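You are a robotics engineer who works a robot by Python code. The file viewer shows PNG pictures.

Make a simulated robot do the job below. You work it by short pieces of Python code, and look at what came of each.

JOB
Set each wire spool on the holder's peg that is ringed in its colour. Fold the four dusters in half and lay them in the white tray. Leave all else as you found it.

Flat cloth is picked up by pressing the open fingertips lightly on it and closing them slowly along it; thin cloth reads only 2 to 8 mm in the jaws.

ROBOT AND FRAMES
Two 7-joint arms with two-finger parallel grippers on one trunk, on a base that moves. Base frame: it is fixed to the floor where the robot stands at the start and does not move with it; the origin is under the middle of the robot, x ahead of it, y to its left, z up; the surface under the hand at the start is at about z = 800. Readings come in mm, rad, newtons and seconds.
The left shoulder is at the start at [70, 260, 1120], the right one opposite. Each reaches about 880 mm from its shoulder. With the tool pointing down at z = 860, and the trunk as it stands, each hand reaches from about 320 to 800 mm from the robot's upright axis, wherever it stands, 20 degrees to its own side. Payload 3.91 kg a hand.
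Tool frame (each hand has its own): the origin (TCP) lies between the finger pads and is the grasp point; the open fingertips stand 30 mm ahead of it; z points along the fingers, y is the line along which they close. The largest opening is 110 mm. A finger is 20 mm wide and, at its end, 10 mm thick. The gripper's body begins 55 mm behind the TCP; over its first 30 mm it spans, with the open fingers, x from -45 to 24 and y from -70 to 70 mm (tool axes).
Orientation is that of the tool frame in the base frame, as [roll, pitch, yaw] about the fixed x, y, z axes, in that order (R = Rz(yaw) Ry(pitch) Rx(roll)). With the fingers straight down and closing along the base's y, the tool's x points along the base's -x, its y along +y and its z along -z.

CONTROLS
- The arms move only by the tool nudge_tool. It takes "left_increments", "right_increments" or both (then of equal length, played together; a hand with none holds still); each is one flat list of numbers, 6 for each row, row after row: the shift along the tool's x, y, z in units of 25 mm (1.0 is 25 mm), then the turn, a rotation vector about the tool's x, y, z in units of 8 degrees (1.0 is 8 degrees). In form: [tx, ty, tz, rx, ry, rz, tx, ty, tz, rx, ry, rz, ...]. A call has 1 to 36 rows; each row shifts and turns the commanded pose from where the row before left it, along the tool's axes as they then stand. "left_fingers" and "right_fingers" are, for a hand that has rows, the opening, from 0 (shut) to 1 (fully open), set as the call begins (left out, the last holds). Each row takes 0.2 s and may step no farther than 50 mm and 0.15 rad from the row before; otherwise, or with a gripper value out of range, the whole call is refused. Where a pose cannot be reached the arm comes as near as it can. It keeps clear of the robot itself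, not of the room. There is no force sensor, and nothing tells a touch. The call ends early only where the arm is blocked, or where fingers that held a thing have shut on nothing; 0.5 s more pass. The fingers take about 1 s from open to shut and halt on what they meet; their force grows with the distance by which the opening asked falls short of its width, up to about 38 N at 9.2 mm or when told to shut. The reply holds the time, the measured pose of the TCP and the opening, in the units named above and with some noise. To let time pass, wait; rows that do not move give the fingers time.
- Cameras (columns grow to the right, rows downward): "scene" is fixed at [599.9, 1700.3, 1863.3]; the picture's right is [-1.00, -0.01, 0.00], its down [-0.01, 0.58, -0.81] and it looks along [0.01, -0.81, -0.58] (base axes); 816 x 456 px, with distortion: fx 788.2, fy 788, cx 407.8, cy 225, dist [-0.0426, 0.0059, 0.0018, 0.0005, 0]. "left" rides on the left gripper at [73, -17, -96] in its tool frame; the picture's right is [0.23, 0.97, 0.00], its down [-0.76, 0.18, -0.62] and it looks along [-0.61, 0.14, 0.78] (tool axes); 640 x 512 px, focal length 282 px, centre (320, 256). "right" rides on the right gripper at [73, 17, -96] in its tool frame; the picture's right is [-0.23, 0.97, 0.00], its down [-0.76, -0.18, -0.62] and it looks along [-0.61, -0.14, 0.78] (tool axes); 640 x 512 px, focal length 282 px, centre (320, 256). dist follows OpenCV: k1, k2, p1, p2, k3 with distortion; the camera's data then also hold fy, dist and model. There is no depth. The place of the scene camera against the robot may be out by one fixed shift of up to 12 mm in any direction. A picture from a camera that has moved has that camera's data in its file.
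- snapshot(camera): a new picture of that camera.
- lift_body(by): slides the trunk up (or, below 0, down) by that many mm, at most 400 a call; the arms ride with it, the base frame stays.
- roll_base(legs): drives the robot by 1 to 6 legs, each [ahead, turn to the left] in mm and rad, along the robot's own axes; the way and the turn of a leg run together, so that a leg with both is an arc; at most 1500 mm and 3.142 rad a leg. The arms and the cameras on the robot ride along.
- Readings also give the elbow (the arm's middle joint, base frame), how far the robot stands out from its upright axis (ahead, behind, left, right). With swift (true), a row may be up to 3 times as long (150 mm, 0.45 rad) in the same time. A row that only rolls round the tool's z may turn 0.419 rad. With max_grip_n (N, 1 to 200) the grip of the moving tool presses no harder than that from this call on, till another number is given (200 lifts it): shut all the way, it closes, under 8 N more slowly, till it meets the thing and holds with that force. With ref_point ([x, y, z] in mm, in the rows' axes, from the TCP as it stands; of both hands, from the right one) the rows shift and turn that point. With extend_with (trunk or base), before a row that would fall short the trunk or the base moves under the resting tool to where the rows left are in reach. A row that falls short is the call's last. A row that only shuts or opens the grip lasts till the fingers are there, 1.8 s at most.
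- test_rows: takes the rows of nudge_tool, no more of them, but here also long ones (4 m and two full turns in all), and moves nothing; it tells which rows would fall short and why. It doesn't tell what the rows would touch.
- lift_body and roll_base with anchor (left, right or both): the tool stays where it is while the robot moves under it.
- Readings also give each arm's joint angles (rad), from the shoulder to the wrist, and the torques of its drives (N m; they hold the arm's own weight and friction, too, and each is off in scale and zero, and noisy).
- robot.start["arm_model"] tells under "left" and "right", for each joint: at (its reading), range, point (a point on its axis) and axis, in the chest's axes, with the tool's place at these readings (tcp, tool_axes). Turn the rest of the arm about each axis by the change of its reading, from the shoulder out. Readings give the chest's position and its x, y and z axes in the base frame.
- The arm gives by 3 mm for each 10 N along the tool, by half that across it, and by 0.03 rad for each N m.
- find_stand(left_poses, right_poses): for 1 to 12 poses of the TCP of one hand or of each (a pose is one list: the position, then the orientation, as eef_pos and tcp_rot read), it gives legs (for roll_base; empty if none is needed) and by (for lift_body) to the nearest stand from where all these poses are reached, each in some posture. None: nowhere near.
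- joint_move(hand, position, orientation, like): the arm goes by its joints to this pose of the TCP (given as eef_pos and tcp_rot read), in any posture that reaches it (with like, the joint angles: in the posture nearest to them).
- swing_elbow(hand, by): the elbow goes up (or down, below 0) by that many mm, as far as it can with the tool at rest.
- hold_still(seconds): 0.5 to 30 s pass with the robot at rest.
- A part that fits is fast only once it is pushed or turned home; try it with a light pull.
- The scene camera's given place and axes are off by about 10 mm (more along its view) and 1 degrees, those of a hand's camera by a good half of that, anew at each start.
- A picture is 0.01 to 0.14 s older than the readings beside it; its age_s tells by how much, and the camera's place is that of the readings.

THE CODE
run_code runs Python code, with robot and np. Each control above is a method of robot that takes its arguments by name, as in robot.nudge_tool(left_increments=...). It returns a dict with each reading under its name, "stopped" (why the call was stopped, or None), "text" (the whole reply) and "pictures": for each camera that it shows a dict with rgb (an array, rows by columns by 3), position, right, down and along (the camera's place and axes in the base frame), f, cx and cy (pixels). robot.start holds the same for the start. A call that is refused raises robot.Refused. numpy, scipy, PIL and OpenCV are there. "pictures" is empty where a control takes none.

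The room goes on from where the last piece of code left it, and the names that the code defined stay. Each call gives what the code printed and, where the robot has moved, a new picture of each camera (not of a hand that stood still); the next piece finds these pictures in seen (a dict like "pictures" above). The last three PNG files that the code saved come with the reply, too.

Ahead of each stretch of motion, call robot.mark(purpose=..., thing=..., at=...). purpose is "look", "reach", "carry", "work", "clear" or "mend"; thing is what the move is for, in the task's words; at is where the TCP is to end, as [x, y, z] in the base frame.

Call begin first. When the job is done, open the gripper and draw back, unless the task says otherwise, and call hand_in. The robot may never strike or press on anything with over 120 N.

Request:
begin()

```text
The code runs in /workdir/runs/start0.
clock: 0.0
left_eef_pos: [366.9, 515.9, 999.5]
left_tcp_rot: [-3.142, 0.0, 3.142]
left_gripper_width: 110.2
left_joint angles: [-0.161, 2.265, -0.031, 2.087, -1.011, 0.476, 2.274]
left_joint torques: [6.9, 10.28, 8.47, -5.57, 0.05, 0.07, -0.04]
left_elbow: [139.0, 551.0, 1354.0]
right_eef_pos: [312.5, 51.7, 1017.0]
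right_tcp_rot: [3.142, 0.0, -3.142]
right_gripper_width: 110.2
right_joint angles: [2.222, -0.127, -1.597, 2.053, -1.14, 0.508, -2.426]
right_joint torques: [13.62, 6.85, 7.55, -3.5, -0.08, 0.08, 0.0]
right_elbow: [366.0, -181.0, 1345.0]
trunk travel left (down, up): [-630.0, 310.0]
robot x, y, heading: [-1.0, -0.7, -0.002]
stands out: [450.0, 280.0, 630.0, 320.0]
chest position: [0.1, 0.3, 1120.2]
chest axes: [[1.0, 0.0, -0.0001], [0.0, 1.0, -0.0003], [0.0001, 0.0003, 1.0]]
at 0 s; pictures: scene, right, left
```

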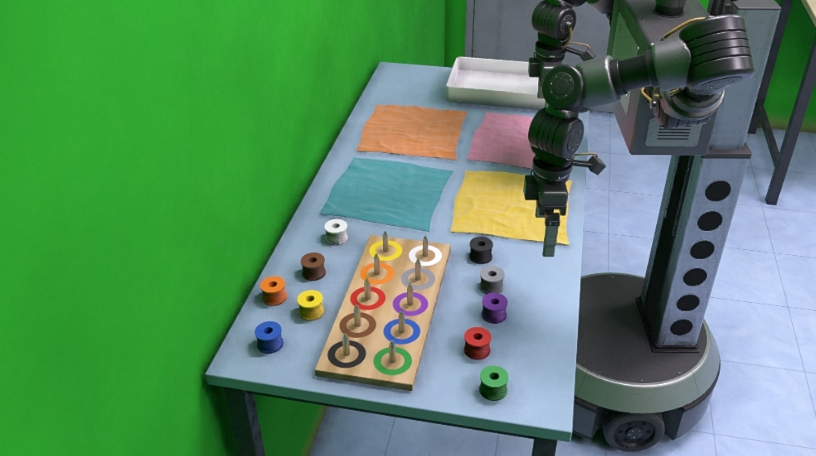

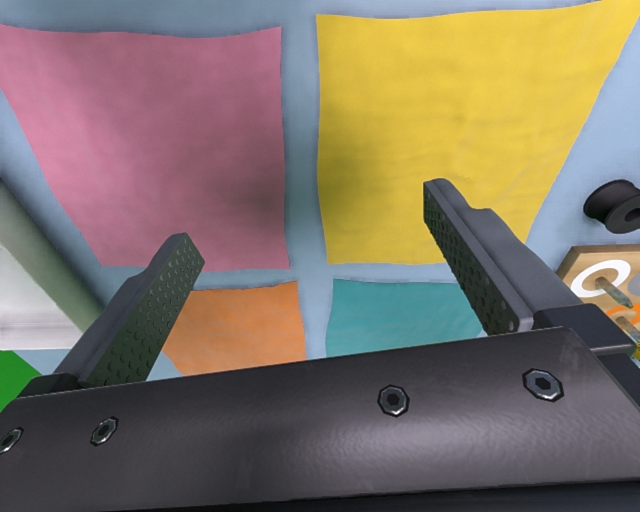

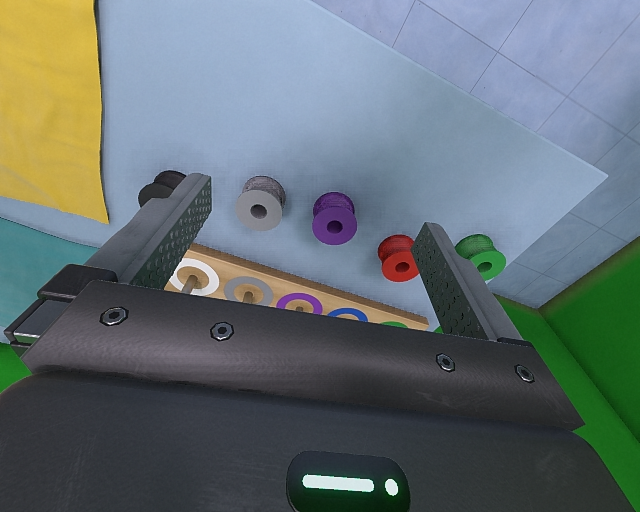

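```python
import cv2, numpy as np
from PIL import Image
S=robot.start
print(S.keys())
for k,p in S['pictures'].items():
    print(k,{a:(b if a!='rgb' else b.shape) for a,b in p.items()})
print(S['arm_model'])
im=S['pictures']['scene']['rgb']
Image.fromarray(im[200:440,190:600]).resize((1640,960),Image.BICUBIC).save('a.png')
Image.fromarray(im[40:260,300:620]).resize((1600,1100),Image.BICUBIC).save('b.png')
```

```text
dict_keys(['stopped', 'text', 'clock', 'left_eef_pos', 'left_tcp_rot', 'left_gripper_width', 'left_joint angles', 'left_joint torques', 'left_elbow', 'right_eef_pos', 'right_tcp_rot', 'right_gripper_width', 'right_joint angles', 'right_joint torques', 'right_elbow', 'trunk travel left (down, up)', 'robot x, y, heading', 'stands out', 'chest position', 'chest axes', 'pictures', 'arm_model'])
scene {'position': array([ 599.9, 1700.3, 1863.3]), 'right': array([-0.9999, -0.0122,  0.    ]), 'down': array([-0.0071,  0.5812, -0.8138]), 'along': array([ 0.0099, -0.8137, -0.5812]), 'f': 788.2, 'cx': 407.8, 'cy': 225.0, 'fy': 788.0, 'dist': array([-0.0426,  0.0059,  0.0018,  0.0005,  0.    ]), 'model': 'radial', 'age_s': 0.11, 'rgb': (456, 816, 3)}
right {'position': array([ 240.4,   69. , 1112.6]), 'right': array([2.266e-01, 9.739e-01, 2.000e-04]), 'down': array([ 0.7618, -0.1774,  0.6231]), 'along': array([ 0.607 , -0.1411, -0.7821]), 'f': 281.7, 'cx': 320.0, 'cy': 256.0, 'age_s': 0.136, 'rgb': (512, 640, 3)}
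left {'position': array([ 294.6,  498.4, 1094.9]), 'right': array([-2.287e-01,  9.735e-01,  4.000e-04]), 'down': array([0.7614, 0.1786, 0.6232]), 'along': array([ 0.6067,  0.1428, -0.7821]), 'f': 281.7, 'cx': 320.0, 'cy': 256.0, 'age_s': 0.124, 'rgb': (512, 640, 3)}
{'left': {'at': [-0.16074, 2.26561, -0.03107, 2.08689, -1.01107, 0.47717, 2.27451], 'range': [[-1.15192, 2.96706], [-0.40143, 2.56563], [-2.56563, 2.56563], [0.03491, 2.51327], [-1.46608, 1.46608], [-2.00713, 2.00713], [-3.00197, 3.00197]], 'point': [[69.9, 187.5, 0.1], [69.9, 259.9, 0.1], [81.5, 347.0, 71.9], [139.1, 551.1, 233.7], [343.5, 488.2, 138.6], [366.6, 515.3, 69.7], [366.6, 515.3, 14.7]], 'axis': [[0.0, -1.0, -0.0003], [0.9871, 0.0, -0.1599], [-0.1024, -0.768, -0.6323], [-0.1533, 0.6402, -0.7528], [-0.574, -0.6778, -0.4595], [-0.763, 0.6464, -0.0003], [-0.0004, 0.0, 1.0]], 'slides': [False, False, False, False, False, False, False], 'tcp': [366.7, 515.3, -120.3], 'tool_axes': [[-1.0, -0.0008, -0.0004], [-0.0008, 1.0, 0.0], [0.0004, 0.0, -1.0]]}, 'right': {'at': [2.22146, -0.12811, -1.59663, 2.05268, -1.13987, 0.50859, -2.42618], 'range': [[-1.15192, 2.96706], [-0.40143, 2.56563], [-2.56563, 2.56563], [0.03491, 2.51327], [-1.46608, 1.46608], [-2.00713, 2.00713], [-3.00197, 3.00197]], 'point': [[69.9, -188.1, 0.0], [69.9, -260.4, 0.0], [159.4, -246.0, 68.2], [365.8, -181.4, 224.3], [283.7, 26.5, 154.7], [312.2, 51.3, 87.0], [312.2, 51.2, 32.0]], 'axis': [[0.0, -1.0, -0.0003], [0.6058, 0.0002, -0.7956], [0.7891, 0.1276, 0.6008], [-0.6082, 0.0255, 0.7934], [0.6594, 0.5727, 0.4871], [-0.6556, 0.7551, -0.0003], [0.0003, -0.0002, -1.0]], 'slides': [False, False, False, False, False, False, False], 'tcp': [312.3, 51.2, -103.0], 'tool_axes': [[-1.0, 0.0005, -0.0003], [0.0005, 1.0, -0.0002], [0.0003, -0.0002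, -1.0]]}}
at 0 s; pictures: a.png, b.png
```

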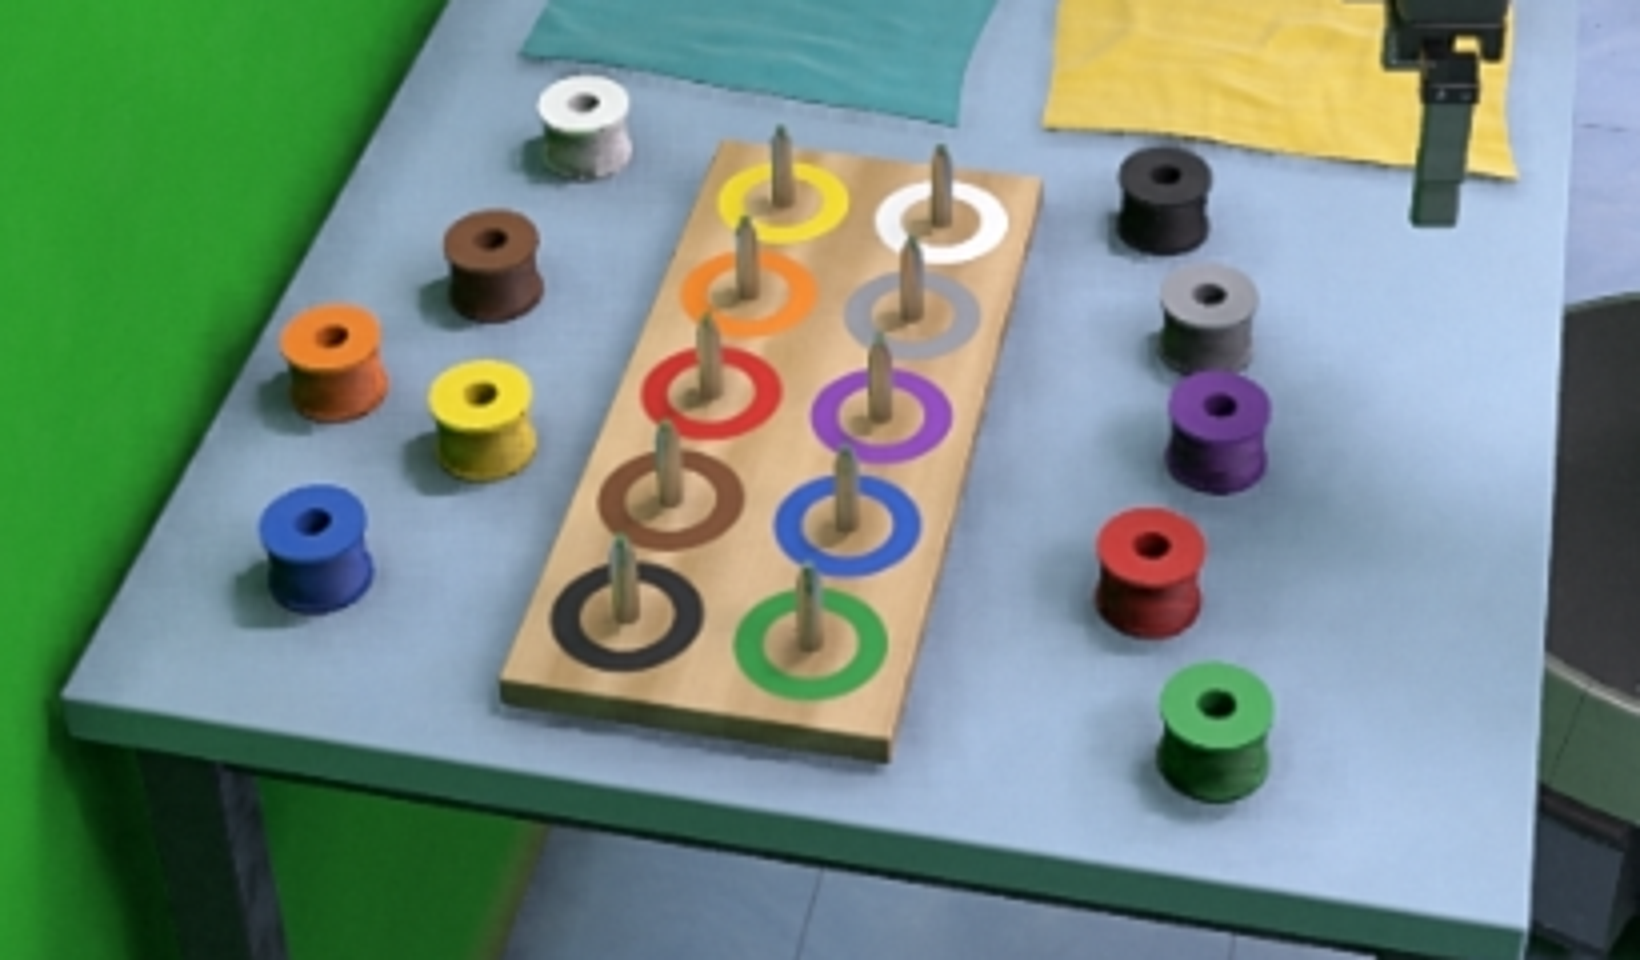

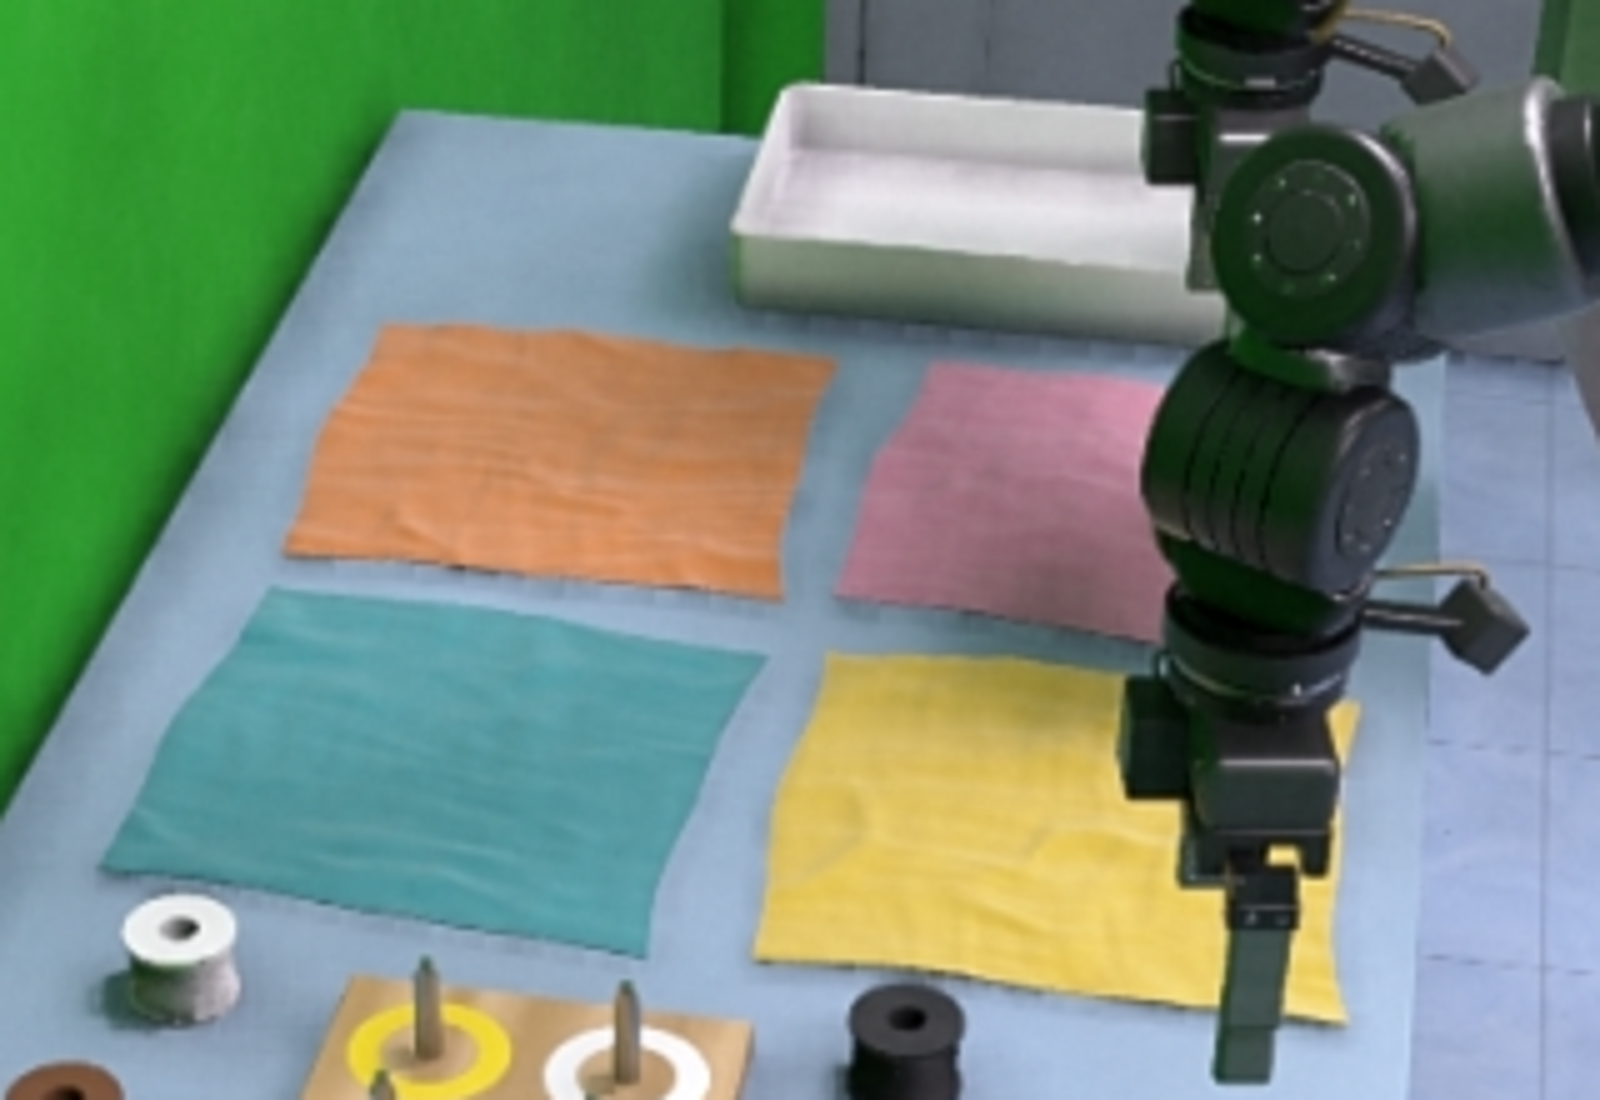

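```python
from scipy.spatial.transform import Rotation as Rot
from scipy.optimize import least_squares
np.set_printoptions(precision=1,suppress=True,linewidth=150)
def camR(p): 
    M=np.array([p['right'],p['down'],p['along']],float).T
    U,_,Vt=np.linalg.svd(M); return U@Vt
def ray(p,uv):
    u,v=uv
    if 'dist' in p:
        K=np.array([[p['f'],0,p['cx']],[0,p['fy'],p['cy']],[0,0,1]])
        x,y=cv2.undistortPoints(np.array([[[u,v]]],float),K,np.array(p['dist']))[0,0]
    else: x,y=(u-p['cx'])/p['f'],(v-p['cy'])/p['f']
    d=camR(p)@np.array([x,y,1.]); return d/np.linalg.norm(d)
def bp(p,uv,z):
    d=ray(p,uv); o=np.array(p['position'],float); return o+d*(z-o[2])/d[2]
def proj(p,X):
    X=np.atleast_2d(np.array(X,float)); c=(X-np.array(p['position']))@camR(p)
    x,y=c[:,0]/c[:,2],c[:,1]/c[:,2]
    if 'dist' in p:
        k1,k2,p1,p2,k3=p['dist']; r2=x*x+y*y; q=1+k1*r2+k2*r2*r2+k3*r2**3
        x,y=x*q+2*p1*x*y+p2*(r2+2*x*x), y*q+p1*(r2+2*y*y)+2*p2*x*y
    return np.c_[x*p['f']+p['cx'],y*p.get('fy',p['f'])+p['cy']].squeeze()
def tri(obs):
    A=np.zeros((3,3));b=np.zeros(3)
    for p,uv in obs:
        d=ray(p,uv);M=np.eye(3)-np.outer(d,d);A+=M;b+=M@np.array(p['position'])
    X=np.linalg.solve(A,b); return X,[proj(p,X)-uv for p,uv in obs]
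def crop(p,box,s,name,pts=None):
    x0,y0,x1,y1=box
    im=p['rgb'] if isinstance(p,dict) else p
    I=cv2.resize(np.ascontiguousarray(im[y0:y1,x0:x1]),None,fx=s,fy=s,interpolation=cv2.INTER_CUBIC)
    if pts is not None:
        for u,v in np.atleast_2d(pts):
            cv2.drawMarker(I,(int(round((u-x0+.5)*s-.5)),int(round((v-y0+.5)*s-.5))),(255,0,255),cv2.MARKER_CROSS,8,1)
    Image.fromarray(I).save(name)
sc0=S['pictures']['scene'];L0=S['pictures']['left'];R0=S['pictures']['right']
def A_(u,v): return ((u+.5)/4-.5+190,(v+.5)/4-.5+200)
def B_(u,v): return ((u+.5)/5-.5+300,(v+.5)/5-.5+40)
sp_px=dict(white=A_(584,102),brown=A_(491,239),orange=A_(332,336),yellow=A_(481,394),blue=A_(314,521),black=A_(1165,175),grey=A_(1209,294),purple=A_(1220,406),red=A_(1151,545),green=A_(1216,705))
ring_px=dict(yellow=A_(783,203),white=A_(941,221),orange=A_(749,294),grey=A_(912,315),red=A_(711,393),purple=A_(881,415),brown=A_(671,499),blue=A_(848,525),black=A_(627,616),green=A_(811,644))
tip_px=dict(yellow=A_(781,126),white=A_(941,146),orange=A_(745,215),grey=A_(911,236),red=A_(707,313),purple=A_(879,335),brown=A_(666,420),blue=A_(846,446),black=A_(622,536),green=A_(809,563))
for k,v in sp_px.items(): print('spool',k,bp(sc0,v,840))
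for k,v in ring_px.items(): print('ring',k,bp(sc0,v,815),bp(sc0,tip_px[k],860))
for k,uv in dict(grey=(259,211),purple=(334.5,227),red=(401.5,267),green=(485,267)).items(): print(k,tri([(sc0,sp_px[k]),(L0,uv)]))
cl=dict(orange=[(383,325),(838,358),(783,600),(283,555)],teal=[(270,588),(768,657),(647,958),(100,868)],pink=[(932,362),(836,597)],yellow=[(828,653),(1360,703),(1347,1023),(752,960)])
for k,v in cl.items(): print(k,[bp(sc0,B_(*q),800) for q in v])
print('R pink',[bp(R0,q,800) for q in [(281,27),(290,268),(102,265)]])
print('R yellow',[bp(R0,q,800) for q in [(316,14),(328,263)]])
print(tri([(sc0,B_(836,597)),(R0,(290,268))]),tri([(sc0,B_(828,653)),(R0,(328,263))]),tri([(sc0,B_(932,362)),(R0,(102,265))]),tri([(sc0,B_(1360,703)),(R0,(316,14))]),tri([(sc0,B_(752,960)),(L0,(108,223))]))
print('table',[bp(sc0,q,800) for q in [A_(62,693),A_(1527,930),B_(402,110),B_(1445,360)]], bp(L0,(608,176),800))
print('tray',[bp(sc0,B_(*q),860) for q in [(790,85),(733,230),(1140,112),(1190,268)]],bp(sc0,B_(738,305),800),bp(sc0,B_(1200,345),800))
crop(L0,(100,140,560,360),3,'a.png')
crop(R0,(0,0,640,400),2,'b.png')
```

```text
spool white [778.6 270.1 840. ]
spool brown [816.9 394.6 840. ]
spool orange [888.7 475.2 840. ]
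spool yellow [808.1 518.9 840. ]
spool blue [876.6 611.  840. ]
spool black [458.4 334.1 840. ]
spool grey [442.2 436.  840. ]
spool purple [443.3 523.4 840. ]
spool red [483.1 622.2 840. ]
spool green [460.5 723.5 840. ]
ring yellow [665.7 328.9 815. ] [666.4 319.1 860. ]
ring white [579.3 343.9 815. ] [579.8 336.3 860. ]
ring orange [680.8 408.  815. ] [682.3 398.3 860. ]
ring grey [594.9 424.4 815. ] [595.8 415.  860. ]
ring red [696.6 487.7 815. ] [697.7 478.8 860. ]
ring purple [610.3 503.5 815. ] [611.5 494.9 860. ]
ring brown [711.8 566.5 815. ] [713.  559.8 860. ]
ring blue [625.4 583.7 815. ] [626.3 577.3 860. ]
ring black [727.3 646.5 815. ] [728.  640.3 860. ]
ring green [641.  663.5 815. ] [641.6 656.9 860. ]
grey (array([441.8, 469.7, 862.1]), [array([2.2, 2.1]), array([-4. ,  4.8])])
purple (array([443.4, 546.2, 857.1]), [array([1.5, 1.1]), array([-2.2,  2.7])])
red (array([481.8, 636.5, 851. ]), [array([1.5, 1. ]), array([-1.9,  2.2])])
green (array([460. , 732.5, 848.3]), [array([0.9, 0.5]), array([-1.2,  1.2])])
orange [array([ 719. , -400.5,  800. ]), array([ 451.9, -361.6,  800. ]), array([494.5, -85.8, 800. ]), array([ 760.4, -129.6,  800. ])]
teal [array([765. , -94.9, 800. ]), array([504.3, -28.5, 800. ]), array([569.1, 235.6, 800. ]), array([827.9, 166. , 800. ])]
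pink [array([ 397.4, -357.3,  800. ]), array([466.4, -89.2, 800. ])]
yellow [array([473.3, -32.9, 800. ]), array([206.5,  11.5, 800. ]), array([254.8, 281.3, 800. ]), array([520.9, 236.5, 800. ])]
R pink [array([229.8,  37. , 800. ]), array([494.9, -35.4, 800. ]), array([ 427.3, -300.2,  800. ])]
R yellow [array([228.4,  68.4, 800. ]), array([498.2,  21. , 800. ])]
(array([469.4, -25.4, 835.4]), [array([0.7, 0.9]), array([-0.6,  2. ])]) (array([475.3,  24.3, 832.3]), [array([0.8, 1. ]), array([-0.6,  2.3])]) (array([ 404.6, -252.9,  847.5]), [array([1. , 2.1]), array([-2.9,  4.6])]) (array([225. ,  69.5, 837. ]), [array([-2. , -0.2]), array([-0.2, -8.8])]) (array([519. , 297.5, 831.1]), [array([2.2, 4.9]), array([-9.8,  6.6])])
table [array([986.1, 685.1, 800. ]), array([332.4, 814.3, 800. ]), array([ 720.6, -710.9,  800. ]), array([  97.2, -365.1,  800. ])] [342.8 832.9 800. ]
tray [array([ 471.9, -616.1,  860. ]), array([ 513.5, -406.3,  860. ]), array([ 256.5, -578.5,  860. ]), array([ 252.4, -360.4,  860. ])] [ 508.2 -429.3  800. ] [ 238.3 -381.5  800. ]
at 0 s; pictures: a.png, b.png
```

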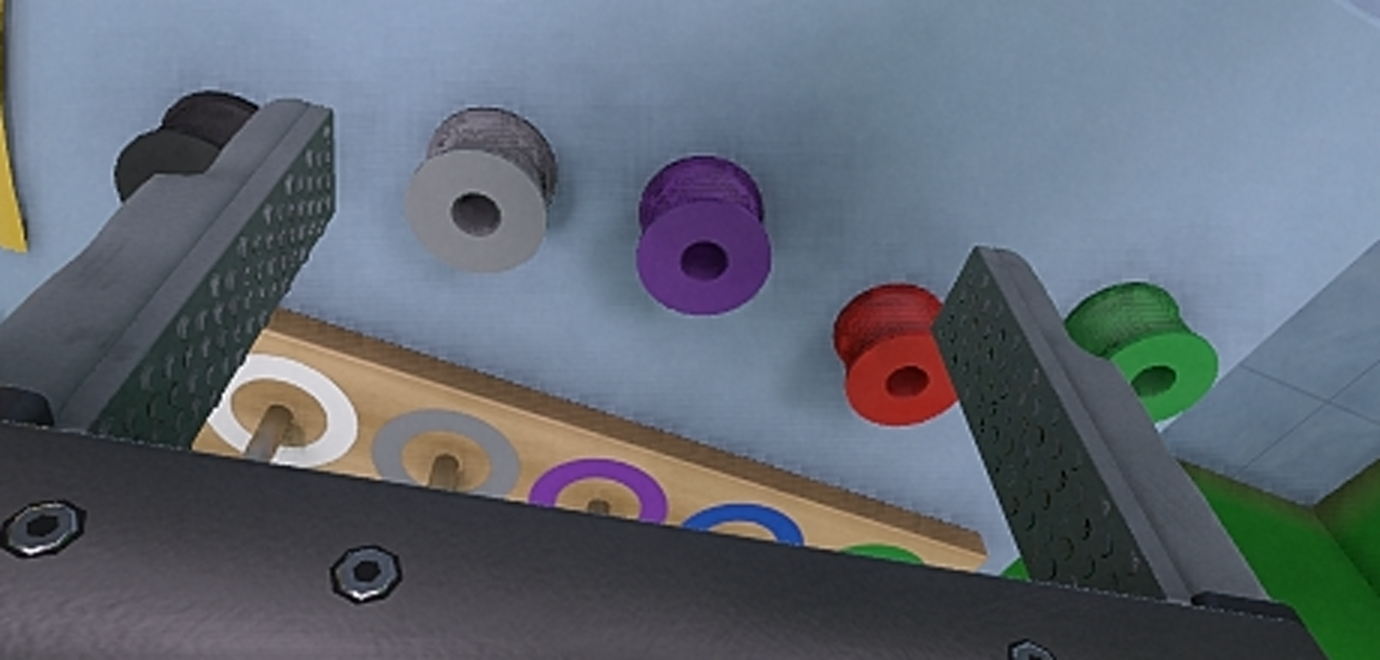

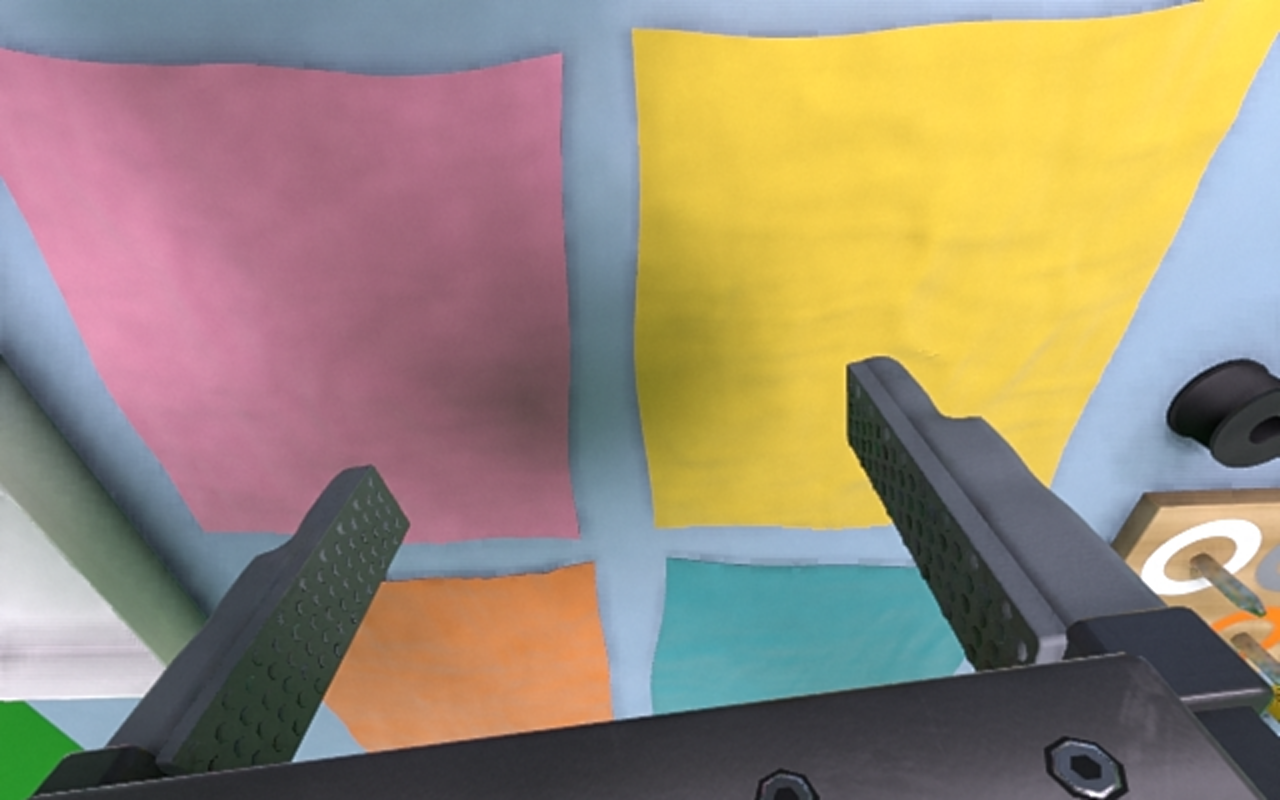

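```python
crop(sc0,(500,0,816,456),3,'a.png',proj(sc0,[[0,0,z] for z in range(0,1300,100)]+[[366.9,515.9,999.5],[366.9,570.9,969.5],[366.9,460.9,969.5],[312.5,51.7,1017],[294.6,498.4,1094.9],[240.4,69,1112.6]]))
AM=S['arm_model']
def fk(hand,q,allp=False):
    m=AM[hand]; R=np.eye(3); t=np.zeros(3); pts=[];axs=[]
    for i in range(7):
        a=np.array(m['axis'][i]);a=a/np.linalg.norm(a);p=np.array(m['point'][i])
        pts.append(R@p+t);axs.append(R@a)
        Ri=Rot.from_rotvec(a*(q[i]-m['at'][i])).as_matrix()
        t=R@(p-Ri@p)+t; R=R@Ri
    P=R@np.array(m['tcp'])+t; Rt=R@np.array(m['tool_axes']).T
    return (P,Rt,np.array(pts),np.array(axs)) if allp else (P,Rt)
print(fk('left',S['left_joint angles']))
def down(yaw):  # yaw in deg of the hand's 'forward' (-x tool) about base z
    return Rot.from_euler('z',yaw,degrees=True).as_matrix()@np.diag([-1.,1,-1])
def eul(R): return Rot.from_matrix(R).as_euler('xyz')
def pose(P,R): return [float(x) for x in P]+[float(x) for x in eul(R)]
print(robot.find_stand(left_poses=[pose([890,490,850],down(0)),pose([880,625,850],down(0)),pose([460,735,850],down(0)),pose([460,370,850],down(0)),pose([780,300,850],down(0)),pose([445,545,850],down(0))]))
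```

```text
(array([ 366.8,  515.4, -120.5]), array([[-1., -0.,  0.],
       [-0.,  1.,  0.],
       [-0.,  0., -1.]]))
{'stopped': None, 'text': 'legs: [[0.0, 0.927], [375.0, 0.0], [0.0, -1.45]]\nby: 200.0', 'legs': [[0.0, 0.927], [375.0, 0.0], [0.0, -1.45]], 'by': 200.0, 'pictures': {}}
at 0 s; pictures: scene, a.png
```

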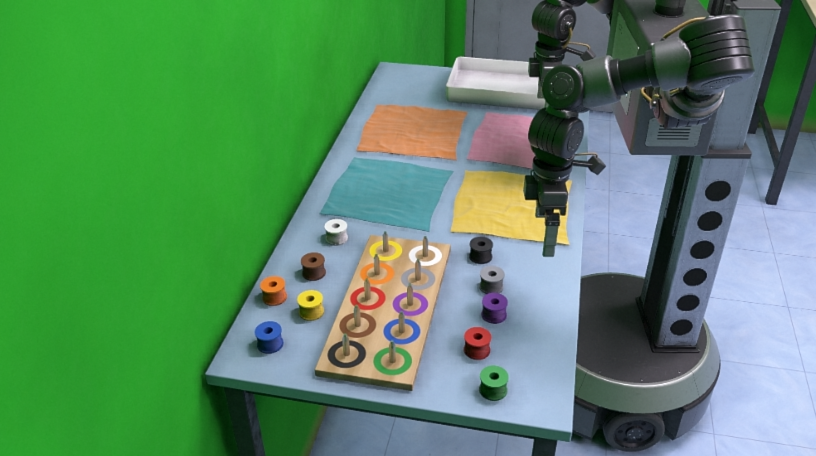

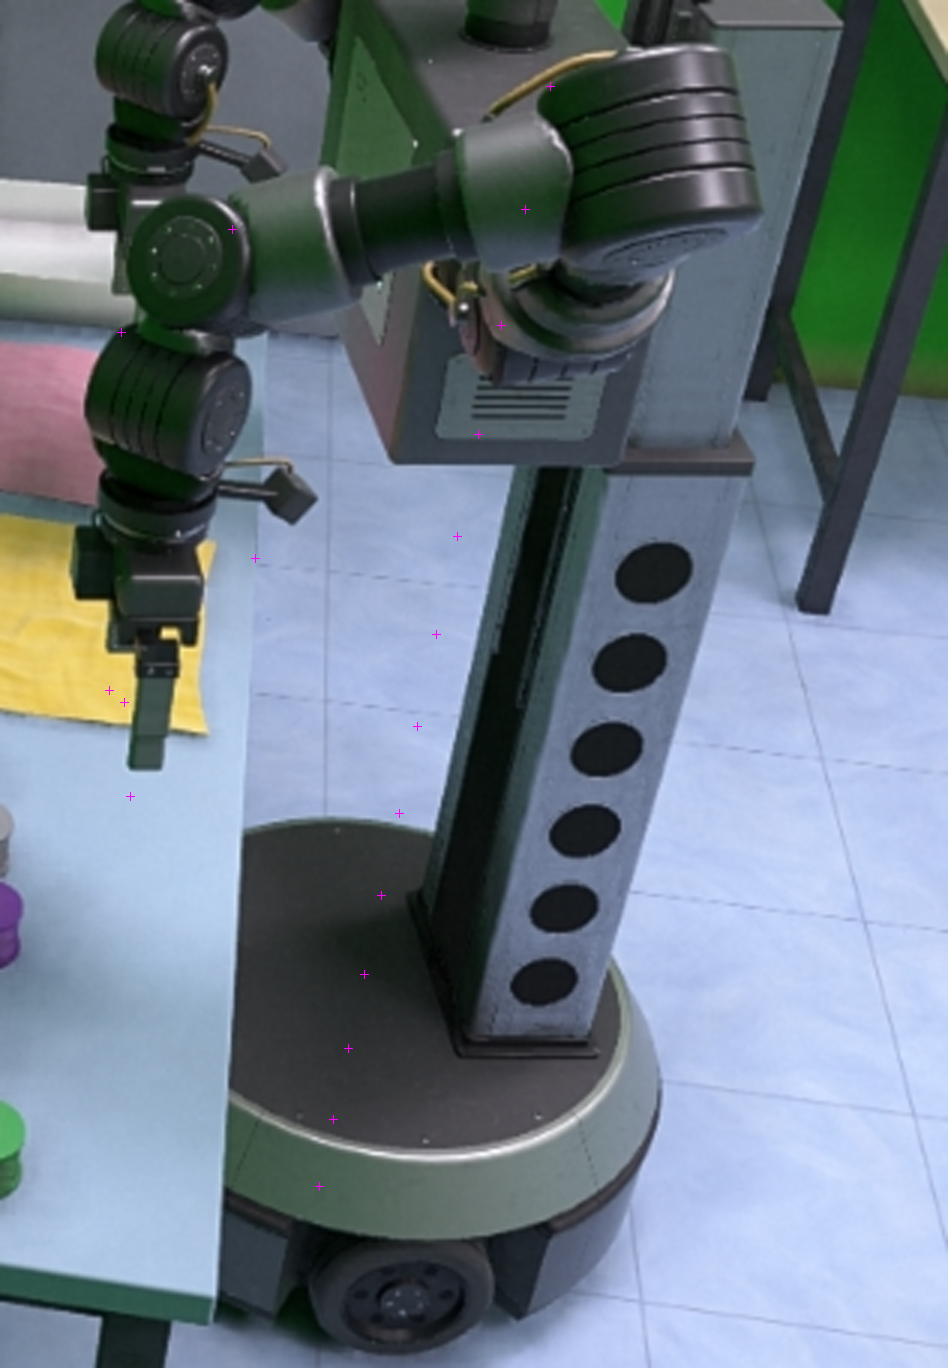

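```python
def toolT(r,hand): return np.array(r[hand+'_eef_pos'],float),Rot.from_euler('xyz',r[hand+'_tcp_rot']).as_matrix()
for h,p in (('left',L0),('right',R0)):
    P,R=toolT(S,h)
    print(h,R.T@(p['position']-P),np.round(R.T@camR(p),4).tolist())
    pts=[P+R@np.array([x,y,z]) for x in(-10,10) for y in(-55.1,55.1) for z in (30,0)]
    uv=proj(p,pts);print(uv)
ims=[]
for h,p,boxes in (('left',L0,[(150,160,240,270),(390,205,480,315)]),('right',R0,[(140,220,230,330),(405,165,495,275)])):
    P,R=toolT(S,h)
    uv=proj(p,[P+R@np.array([x,y,z]) for x in(-10,10) for y in(-55.1,55.1) for z in (30,0)])
    row=[]
    for b in boxes:
        crop(p,b,8,'t.png',uv);row.append(np.array(Image.open('t.png')))
    Image.fromarray(np.hstack(row)).save(h+'.png')
import os;os.remove('t.png')
```

```text
left [ 72.3 -17.4 -95.4] [[0.2283, -0.7615, -0.6067], [0.9736, 0.1785, 0.1422], [0.0, -0.6231, 0.7821]]
[[210.5 212.2]
 [188.9 247.7]
 [412.2 251.5]
 [428.3 289.8]
 [210.2 175.2]
 [186.1 206.7]
 [428.7 221.8]
 [449.4 258.2]]
right [ 72.1  17.2 -95.6] [[-0.2262, -0.7618, -0.607], [0.9741, -0.1773, -0.1405], [-0.0006, -0.6231, 0.7822]]
[[227.5 250.9]
 [211.5 289. ]
 [429.3 211.8]
 [450.8 247.2]
 [211.1 221.1]
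 [190.3 257.3]
 [429.7 174.8]
 [453.8 206.1]]
at 0 s; pictures: left.png, right.png
```

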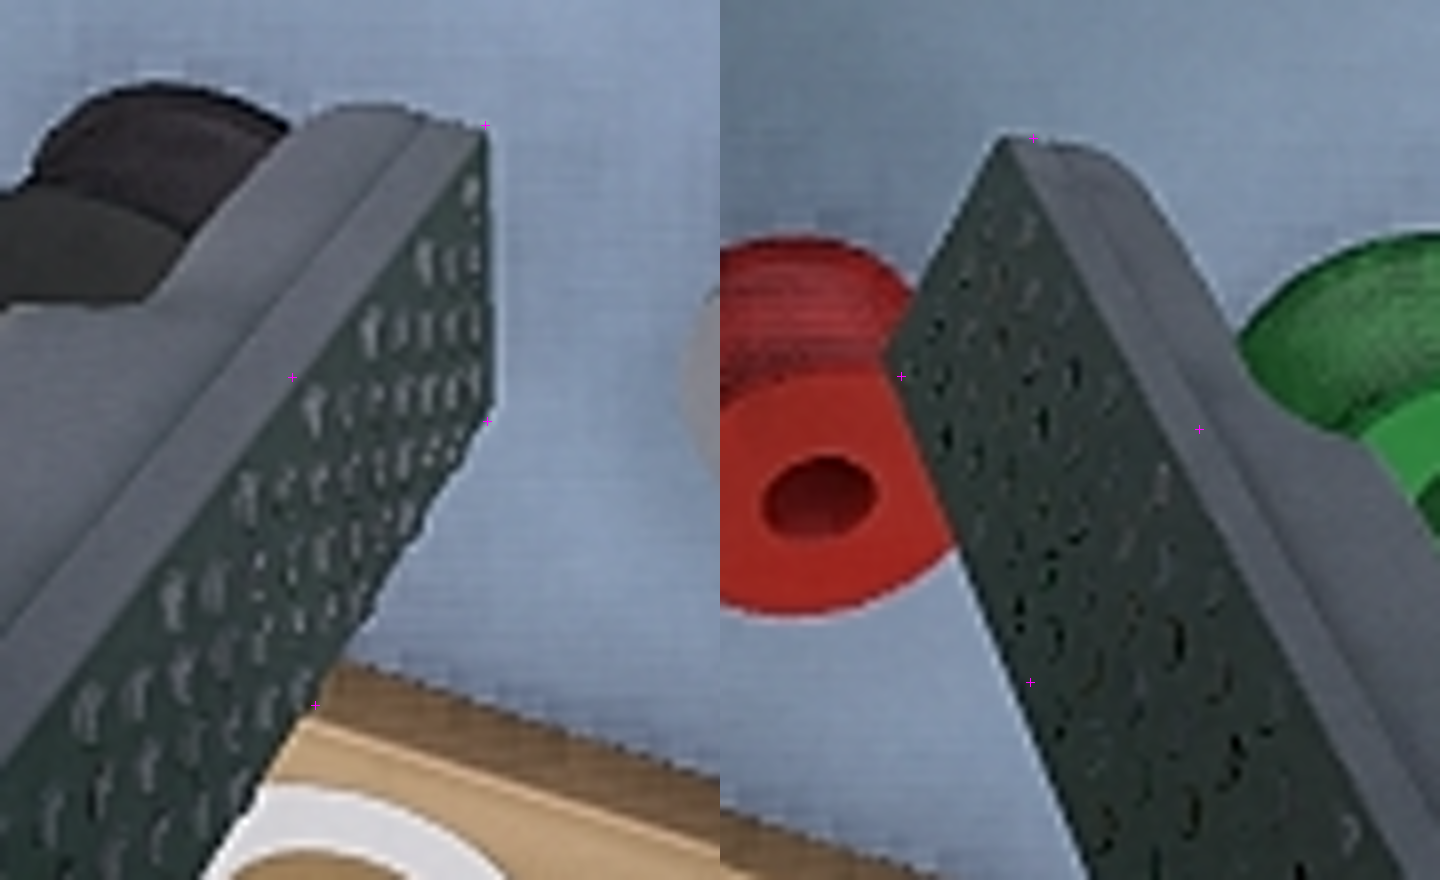

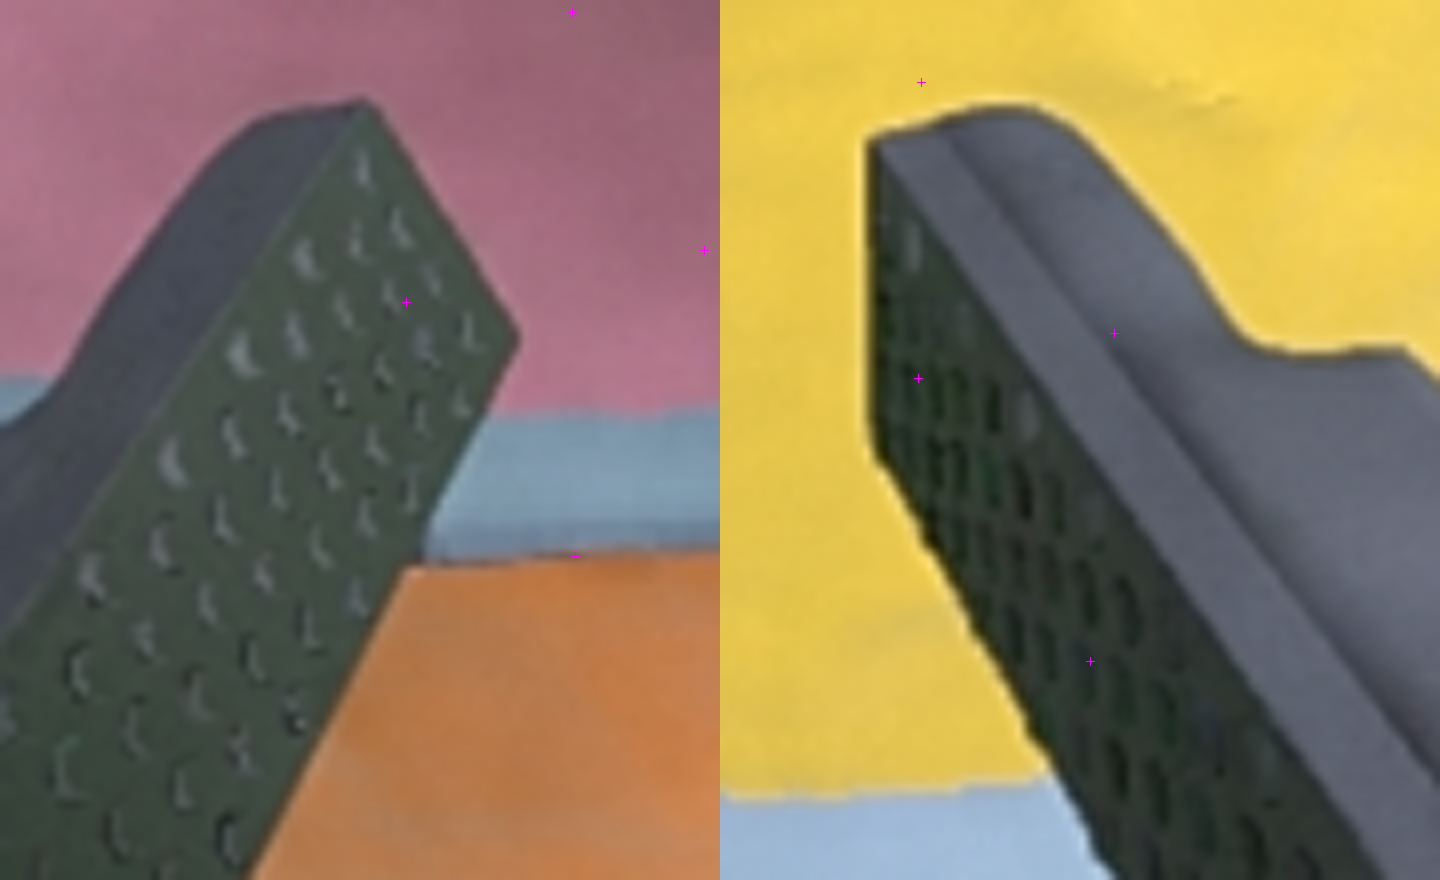

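```python
NOM={}
for h,p,t in (('left',L0,[72.4,-17.2,-95.5]),('right',R0,[72.4,17.2,-95.5])):
    P,R=toolT(S,h); NOM[h]=(np.array(t),R.T@camR(p))
CAL={'scene':np.zeros(6),'left':np.zeros(6),'right':np.zeros(6)}
def corr(p,cam,c=None):
    c=CAL[cam] if c is None else c
    Rc=camR(p); q=dict(p)
    q['position']=np.array(p['position'])+Rc@c[:3]
    Rn=Rc@Rot.from_rotvec(c[3:]).as_matrix()
    q['right'],q['down'],q['along']=Rn.T
    return q
def toolcam(h):  # camera expressed in the tool frame
    t,Rc=NOM[h]; return dict(position=t,right=Rc[:,0],down=Rc[:,1],along=Rc[:,2],f=281.7,cx=320.,cy=256.)
def px(box,s,u,v): return ((u+.5)/s-.5+box[0],(v+.5)/s-.5+box[1])
FING=[('left',(1,-1,110.2),px((150,160),8,487,131)),('left',(-1,-1,110.2),px((150,160),8,495,405)),
      ('left',(1,1,110.2),px((390,205),8,1003-720,134)),('left',(-1,1,110.2),px((390,205),8,883-720,358)),
      ('right',(1,-1,110.2),px((140,220),8,368,97)),('right',(-1,-1,110.2),px((140,220),8,522,338)),
      ('right',(1,1,110.2),px((405,165),8,866-720,140)),('right',(-1,1,110.2),px((405,165),8,868-720,440))]
OBS=[]  # cam, picture, name, uv, sigma
def add(cam,p,name,uv,s=0.7): OBS.append((cam,{k:v for k,v in p.items() if k!='rgb'},name,np.array(uv,float),s))
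for k,v in sp_px.items(): add('scene',sc0,'S:'+k,v,.4)
for k,v in ring_px.items(): add('scene',sc0,'R:'+k,v,.4)
for k,v in tip_px.items(): add('scene',sc0,'P:'+k,v,.6)
Lc=lambda u,v:px((100,140),3,u,v); Rc_=lambda u,v:px((0,0),2,u,v)
for k,v in {'S:grey':Lc(476,213),'S:purple':Lc(704,260),'S:red':Lc(907,382),'S:green':Lc(1153,381),'R:white':Lc(280,412),'R:grey':Lc(446,462),'T:yFL':Lc(27,252),'T:tabNL':(608,176)}.items(): add('left',L0,k,v,1)
for k,v in {'T:pFL':Rc_(579,538),'T:pFR':Rc_(204,530),'T:yFR':Rc_(656,527),'T:yNR':Rc_(632,28),'T:tNR':Rc_(666,558),'T:oNL':Rc_(595,562),'S:black':Rc_(1270,431),'R:white':Rc_(1201,558),'P:white':Rc_(1264,614),'T:pNL':Rc_(561,53)}.items(): add('right',R0,k,v,1)
for k,v in {'T:pFL':B_(836,597),'T:pFR':B_(932,362),'T:yFR':B_(828,653),'T:yNR':B_(1360,703),'T:yNL':B_(1347,1023),'T:yFL':B_(752,960),'T:tNR':B_(768,657),'T:tFR':B_(270,588),'T:tFL':B_(100,868),'T:tNL':B_(647,958),'T:oNL':B_(783,600),'T:oNR':B_(838,358),'T:oFR':B_(383,325),'T:oFL':B_(283,555),'T:tabNL':A_(1527,930),'T:tabFL':A_(62,693),'T:tabFR':B_(402,110)}.items(): add('scene',sc0,k,v,.6)
KNOWN=[('scene',sc0,np.array([366.9,515.9+55.1+8,969.5]),px((500,0),3,146,769),1.0)]
H=dict(T=800.,R=815.,P=860.,S=840.); PT={}
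def bundle(verbose=True):
    names=sorted({('R'+o[2][1:] if o[2][0]=='P' else o[2]) for o in OBS})
    for n in names:
        if n not in PT:
            o=[o for o in OBS if o[2]==n][0]; PT[n]=bp(corr(o[1],o[0]),o[3],H[n[0]])
    idx={n:i for i,n in enumerate(names)}
    cams=['scene','left','right']
    x0=np.r_[np.concatenate([CAL[c] for c in cams]),[H[k] for k in 'TRPS'],9.3,np.concatenate([PT[n][:2] for n in names])]
    def res(x,det=False):
        C={c:x[6*i:6*i+6] for i,c in enumerate(cams)}; Z=dict(zip('TRPS',x[18:22])); w=x[22]; XY=x[23:].reshape(-1,2)
        r=[];d=[];cache={}
        for cam,p,n,uv,s in OBS:
            key=(cam,tuple(p['position']),tuple(p['along']))
            if key not in cache:
                q=corr(p,cam,C[cam]); cache[key]=q
            xy=XY[idx['R'+n[1:] if n[0]=='P' else n]]
            e=proj(cache[key],[xy[0],xy[1],Z[n[0]]])-uv; r+=list(e/s); d.append((cam,n,e))
        for h,(sx,sy,op),uv in FING:
            e=proj(corr(toolcam(h),h,C[h]),[sx*w,sy*op/2,30])-uv; r+=list(e/.8); d.append((h,'fing',e))
        for cam,p,X,uv,s in KNOWN:
            e=proj(corr(p,cam,C[cam]),X)-uv; r+=list(e/s); d.append((cam,'known',e))
        r+=list(C['scene'][:3]/12)+list(C['scene'][3:]/.017)
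        for h in cams[1:]: r+=list(C[h][:3]/5)+list(C[h][3:]/.01)
        r+=[(w-9.5)/1,(Z['T']-H0T[0])/H0T[1]]
        return d if det else np.array(r)
    o=least_squares(res,x0,x_scale='jac',loss='soft_l1',f_scale=2)
    x=o.x; cov=np.linalg.inv(o.jac.T@o.jac); sd=np.sqrt(np.diag(cov))
    for i,c in enumerate(cams): CAL[c]=x[6*i:6*i+6]
    H.update(zip('TRPS',x[18:22]))
    for n in names: PT[n]=np.r_[x[23+2*idx[n]:25+2*idx[n]],H[n[0]]]
    if verbose:
        for i,c in enumerate(cams): print(c,CAL[c][:3],np.degrees(CAL[c][3:]).round(2).tolist(),'sd',sd[6*i:6*i+3],np.degrees(sd[6*i+3:6*i+6]).round(2).tolist())
        print({k:round(v,1) for k,v in H.items()},sd[18:22],'w',x[22],'cost',o.cost,len(o.fun))
        print('big',[(c,n,e.round(1).tolist()) for c,n,e in res(x,True) if np.linalg.norm(e)>1.5])
    return {n:sd[23+2*idx[n]:25+2*idx[n]] for n in names}
H0T=(800,10)
sd=bundle()
for n in PT: print(n,PT[n],sd[n])
```

```text
scene [10.  -0.8 11.4] [-0.96, -0.66, -0.04] sd [5.9 5.3 9.4] [0.17, 0.2, 0.24]
left [ 0.4  0.3 -2.7] [-0.24, 0.02, 0.05] sd [0.9 1.  0.6] [0.38, 0.29, 0.16]
right [ 7.1 -4.7 12.3] [0.49, 0.19, 0.08] sd [0.8 0.8 0.5] [0.34, 0.28, 0.14]
{'T': np.float64(800.3), 'R': np.float64(816.6), 'P': np.float64(867.5), 'S': np.float64(835.2)} [1.7 2.1 1.9 1.7] w 9.484762794074177 cost 11.781121908573722 168
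big []
R:black [730.5 679.4 816.6] [2.8 2.5]
R:blue [631.8 618.9 816.6] [2.2 2.2]
R:brown [716.2 602.6 816.6] [2.7 2.4]
R:green [646.2 695.3 816.6] [2.3 2.3]
R:grey [603.6 466.  816.6] [2.1 1.7]
R:orange [687.4 450.5 816.6] [2.5 2.3]
R:purple [617.9 541.6 816.6] [2.1 2.1]
R:red [702.  526.7 816.6] [2.6 2.3]
R:white [588.8 390.4 816.6] [2.  1.7]
R:yellow [673.1 375.2 816.6] [2.5 2.3]
S:black [471.1 372.  835.2] [1.6 1.6]
S:blue [878.6 639.3 835.2] [3.8 3.2]
S:brown [821.  430.9 835.2] [3.4 3. ]
S:green [468.4 746.7 835.2] [1.6 2.2]
S:grey [453.7 469.4 835.2] [1.4 1.2]
S:orange [891.1 508.4 835.2] [3.8 3.3]
S:purple [453.9 553.  835.2] [1.4 1.4]
S:red [491.9 648.9 835.2] [1.6 1.8]
S:white [784.3 311.6 835.2] [3.2 3. ]
S:yellow [811.6 550.2 835.2] [3.3 2.9]
T:oFL [768.7 -60.3 800.3] [3.6 4.7]
T:oFR [ 730.7 -313.9  800.3] [3.9 5.8]
T:oNL [511.4 -19.2 800.3] [2.5 2.2]
T:oNR [ 473.2 -277.2  800.3] [3.1 5. ]
T:pFL [485.3 -23.3 800.3] [2.4 2.2]
T:pFR [ 420.8 -273.4  800.3] [2.3 4.2]
T:pNL [233.   45.5 800.3] [1.3 1.1]
T:tFL [832.4 218.9 800.3] [3.7 4.1]
T:tFR [772.9 -27.7 800.3] [3.6 4.6]
T:tNL [580.2 284.6 800.3] [2.4 2.9]
T:tNR [519.8  32.3 800.3] [2.5 2. ]
T:tabFL [984.7 716.2 800.3] [4.7 4.1]
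T:tabFR [ 734.5 -601.9  800.3] [4.5 7.5]
T:tabNL [343.1 837.4 800.3] [1.6 2.8]
T:yFL [534.1 286.9 800.3] [2.1 2.3]
T:yFR [489.9  30.7 800.3] [2.3 1.9]
T:yNL [274.8 327.5 800.3] [1.9 2.8]
T:yNR [232.   75.6 800.3] [1.3 1.1]
at 0 s; pictures: none, as the robot has not moved
```

```python
sc=corr(sc0,'scene');Lc0=corr(L0,'left');Rc0=corr(R0,'right')
print('spool dia',np.linalg.norm(bp(Lc0,Lc(637,258),835)-bp(Lc0,Lc(771,258),835)),'hole',np.linalg.norm(bp(Lc0,Lc(681,260),835)-bp(Lc0,Lc(728,260),835)))
print('peg',np.linalg.norm(bp(Lc0,Lc(431,472),820)-bp(Lc0,Lc(459,478),820)))
C_=lambda u,v:px((500,0),3,u,v)
print('column foot',[bp(sc,C_(*q),280) for q in[(460,1055),(598,1055),(408,895)]])
for z in (850,880,900,920,950): print('chest',z,[bp(sc,C_(*q),z) for q in[(392,462),(620,465),(752,473),(330,315)]])
for z in (845,850,855,860): print('tray',z,[bp(sc,B_(*q),z) for q in [(790,85),(733,230),(1140,112),(1190,268)]])
print(bp(sc,B_(738,305),800),bp(sc,B_(1200,345),800))
print([bp(Rc0,Rc_(*q),800) for q in [(0,355),(205,610)]],[bp(Rc0,Rc_(*q),855) for q in [(0,487),(165,665),(0,699),(160,700)]])
print('table near right',bp(sc,B_(1445,360),800), 'legs',bp(sc,(545,438),770),bp(sc,(235,388),770))
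def topview(p,z,xr=(100,1050),yr=(-650,900),s=1):
    ys=np.arange(yr[1],yr[0],-1/s);xs=np.arange(xr[1],xr[0],-1/s)
    X,Y=np.meshgrid(xs,ys,indexing='ij')
    uv=proj(p,np.c_[X.ravel(),Y.ravel(),np.full(X.size,z)]).reshape(*X.shape,2).astype(np.float32)
    return cv2.remap(np.ascontiguousarray(p['rgb']),uv[...,0],uv[...,1],cv2.INTER_CUBIC)
Image.fromarray(topview(sc,800)).save('a.png')
```

```text
spool dia 49.10167827536937 hole 17.25246689858027
peg 13.382819687508793
column foot [array([-44.9, 137. , 280. ]), array([-173. ,  135.6,  280. ]), array([-43. , -83.8, 280. ])]
chest 850 [array([ 87.2,  27.2, 850. ]), array([-99.1,  28.5, 850. ]), array([-204.1,   38.8,  850. ]), array([  90.6, -227.9,  850. ])]
chest 880 [array([102.2,  76.7, 880. ]), array([-78.6,  77.9, 880. ]), array([-180.4,   88. ,  880. ]), array([ 105.5, -170.8,  880. ])]
chest 900 [array([112.2, 109.8, 900. ]), array([-64.9, 110.9, 900. ]), array([-164.7,  120.8,  900. ]), array([ 115.4, -132.7,  900. ])]
chest 920 [array([122.1, 142.8, 920. ]), array([-51.2, 143.9, 920. ]), array([-148.9,  153.6,  920. ]), array([125.3, -94.6, 920. ])]
chest 950 [array([137.1, 192.3, 950. ]), array([-30.7, 193.4, 950. ]), array([-125.3,  202.8,  950. ]), array([140.2, -37.5, 950. ])]
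tray 845 [array([ 493.6, -542.9,  845. ]), array([ 531.8, -346.1,  845. ]), array([ 284.4, -506.9,  845. ]), array([ 277.2, -302.3,  845. ])]
tray 850 [array([ 494.1, -531.8,  850. ]), array([ 532.1, -336.1,  850. ]), array([ 285.9, -496.1,  850. ]), array([ 278.8, -292.5,  850. ])]
tray 855 [array([ 494.6, -520.8,  855. ]), array([ 532.4, -326. ,  855. ]), array([ 287.4, -485.2,  855. ]), array([ 280.3, -282.7,  855. ])]
tray 860 [array([ 495. , -509.8,  860. ]), array([ 532.7, -315.9,  860. ]), array([ 288.9, -474.4,  860. ]), array([ 281.9, -272.8,  860. ])]
[ 528. -341.  800.] [ 268.3 -296.1  800. ]
[array([ 286.5, -296.5,  800. ]), array([ 491.5, -329. ,  800. ])] [array([ 338.6, -294.5,  855. ]), array([ 488.9, -320.7,  855. ]), array([ 495.5, -468.6,  855. ]), array([ 523.9, -354.9,  855. ])]
table near right [ 132.7 -280.6  800. ] legs [382.4 826.7 770. ] [932.9 724.  770. ]
at 0 s; pictures: a.png
```

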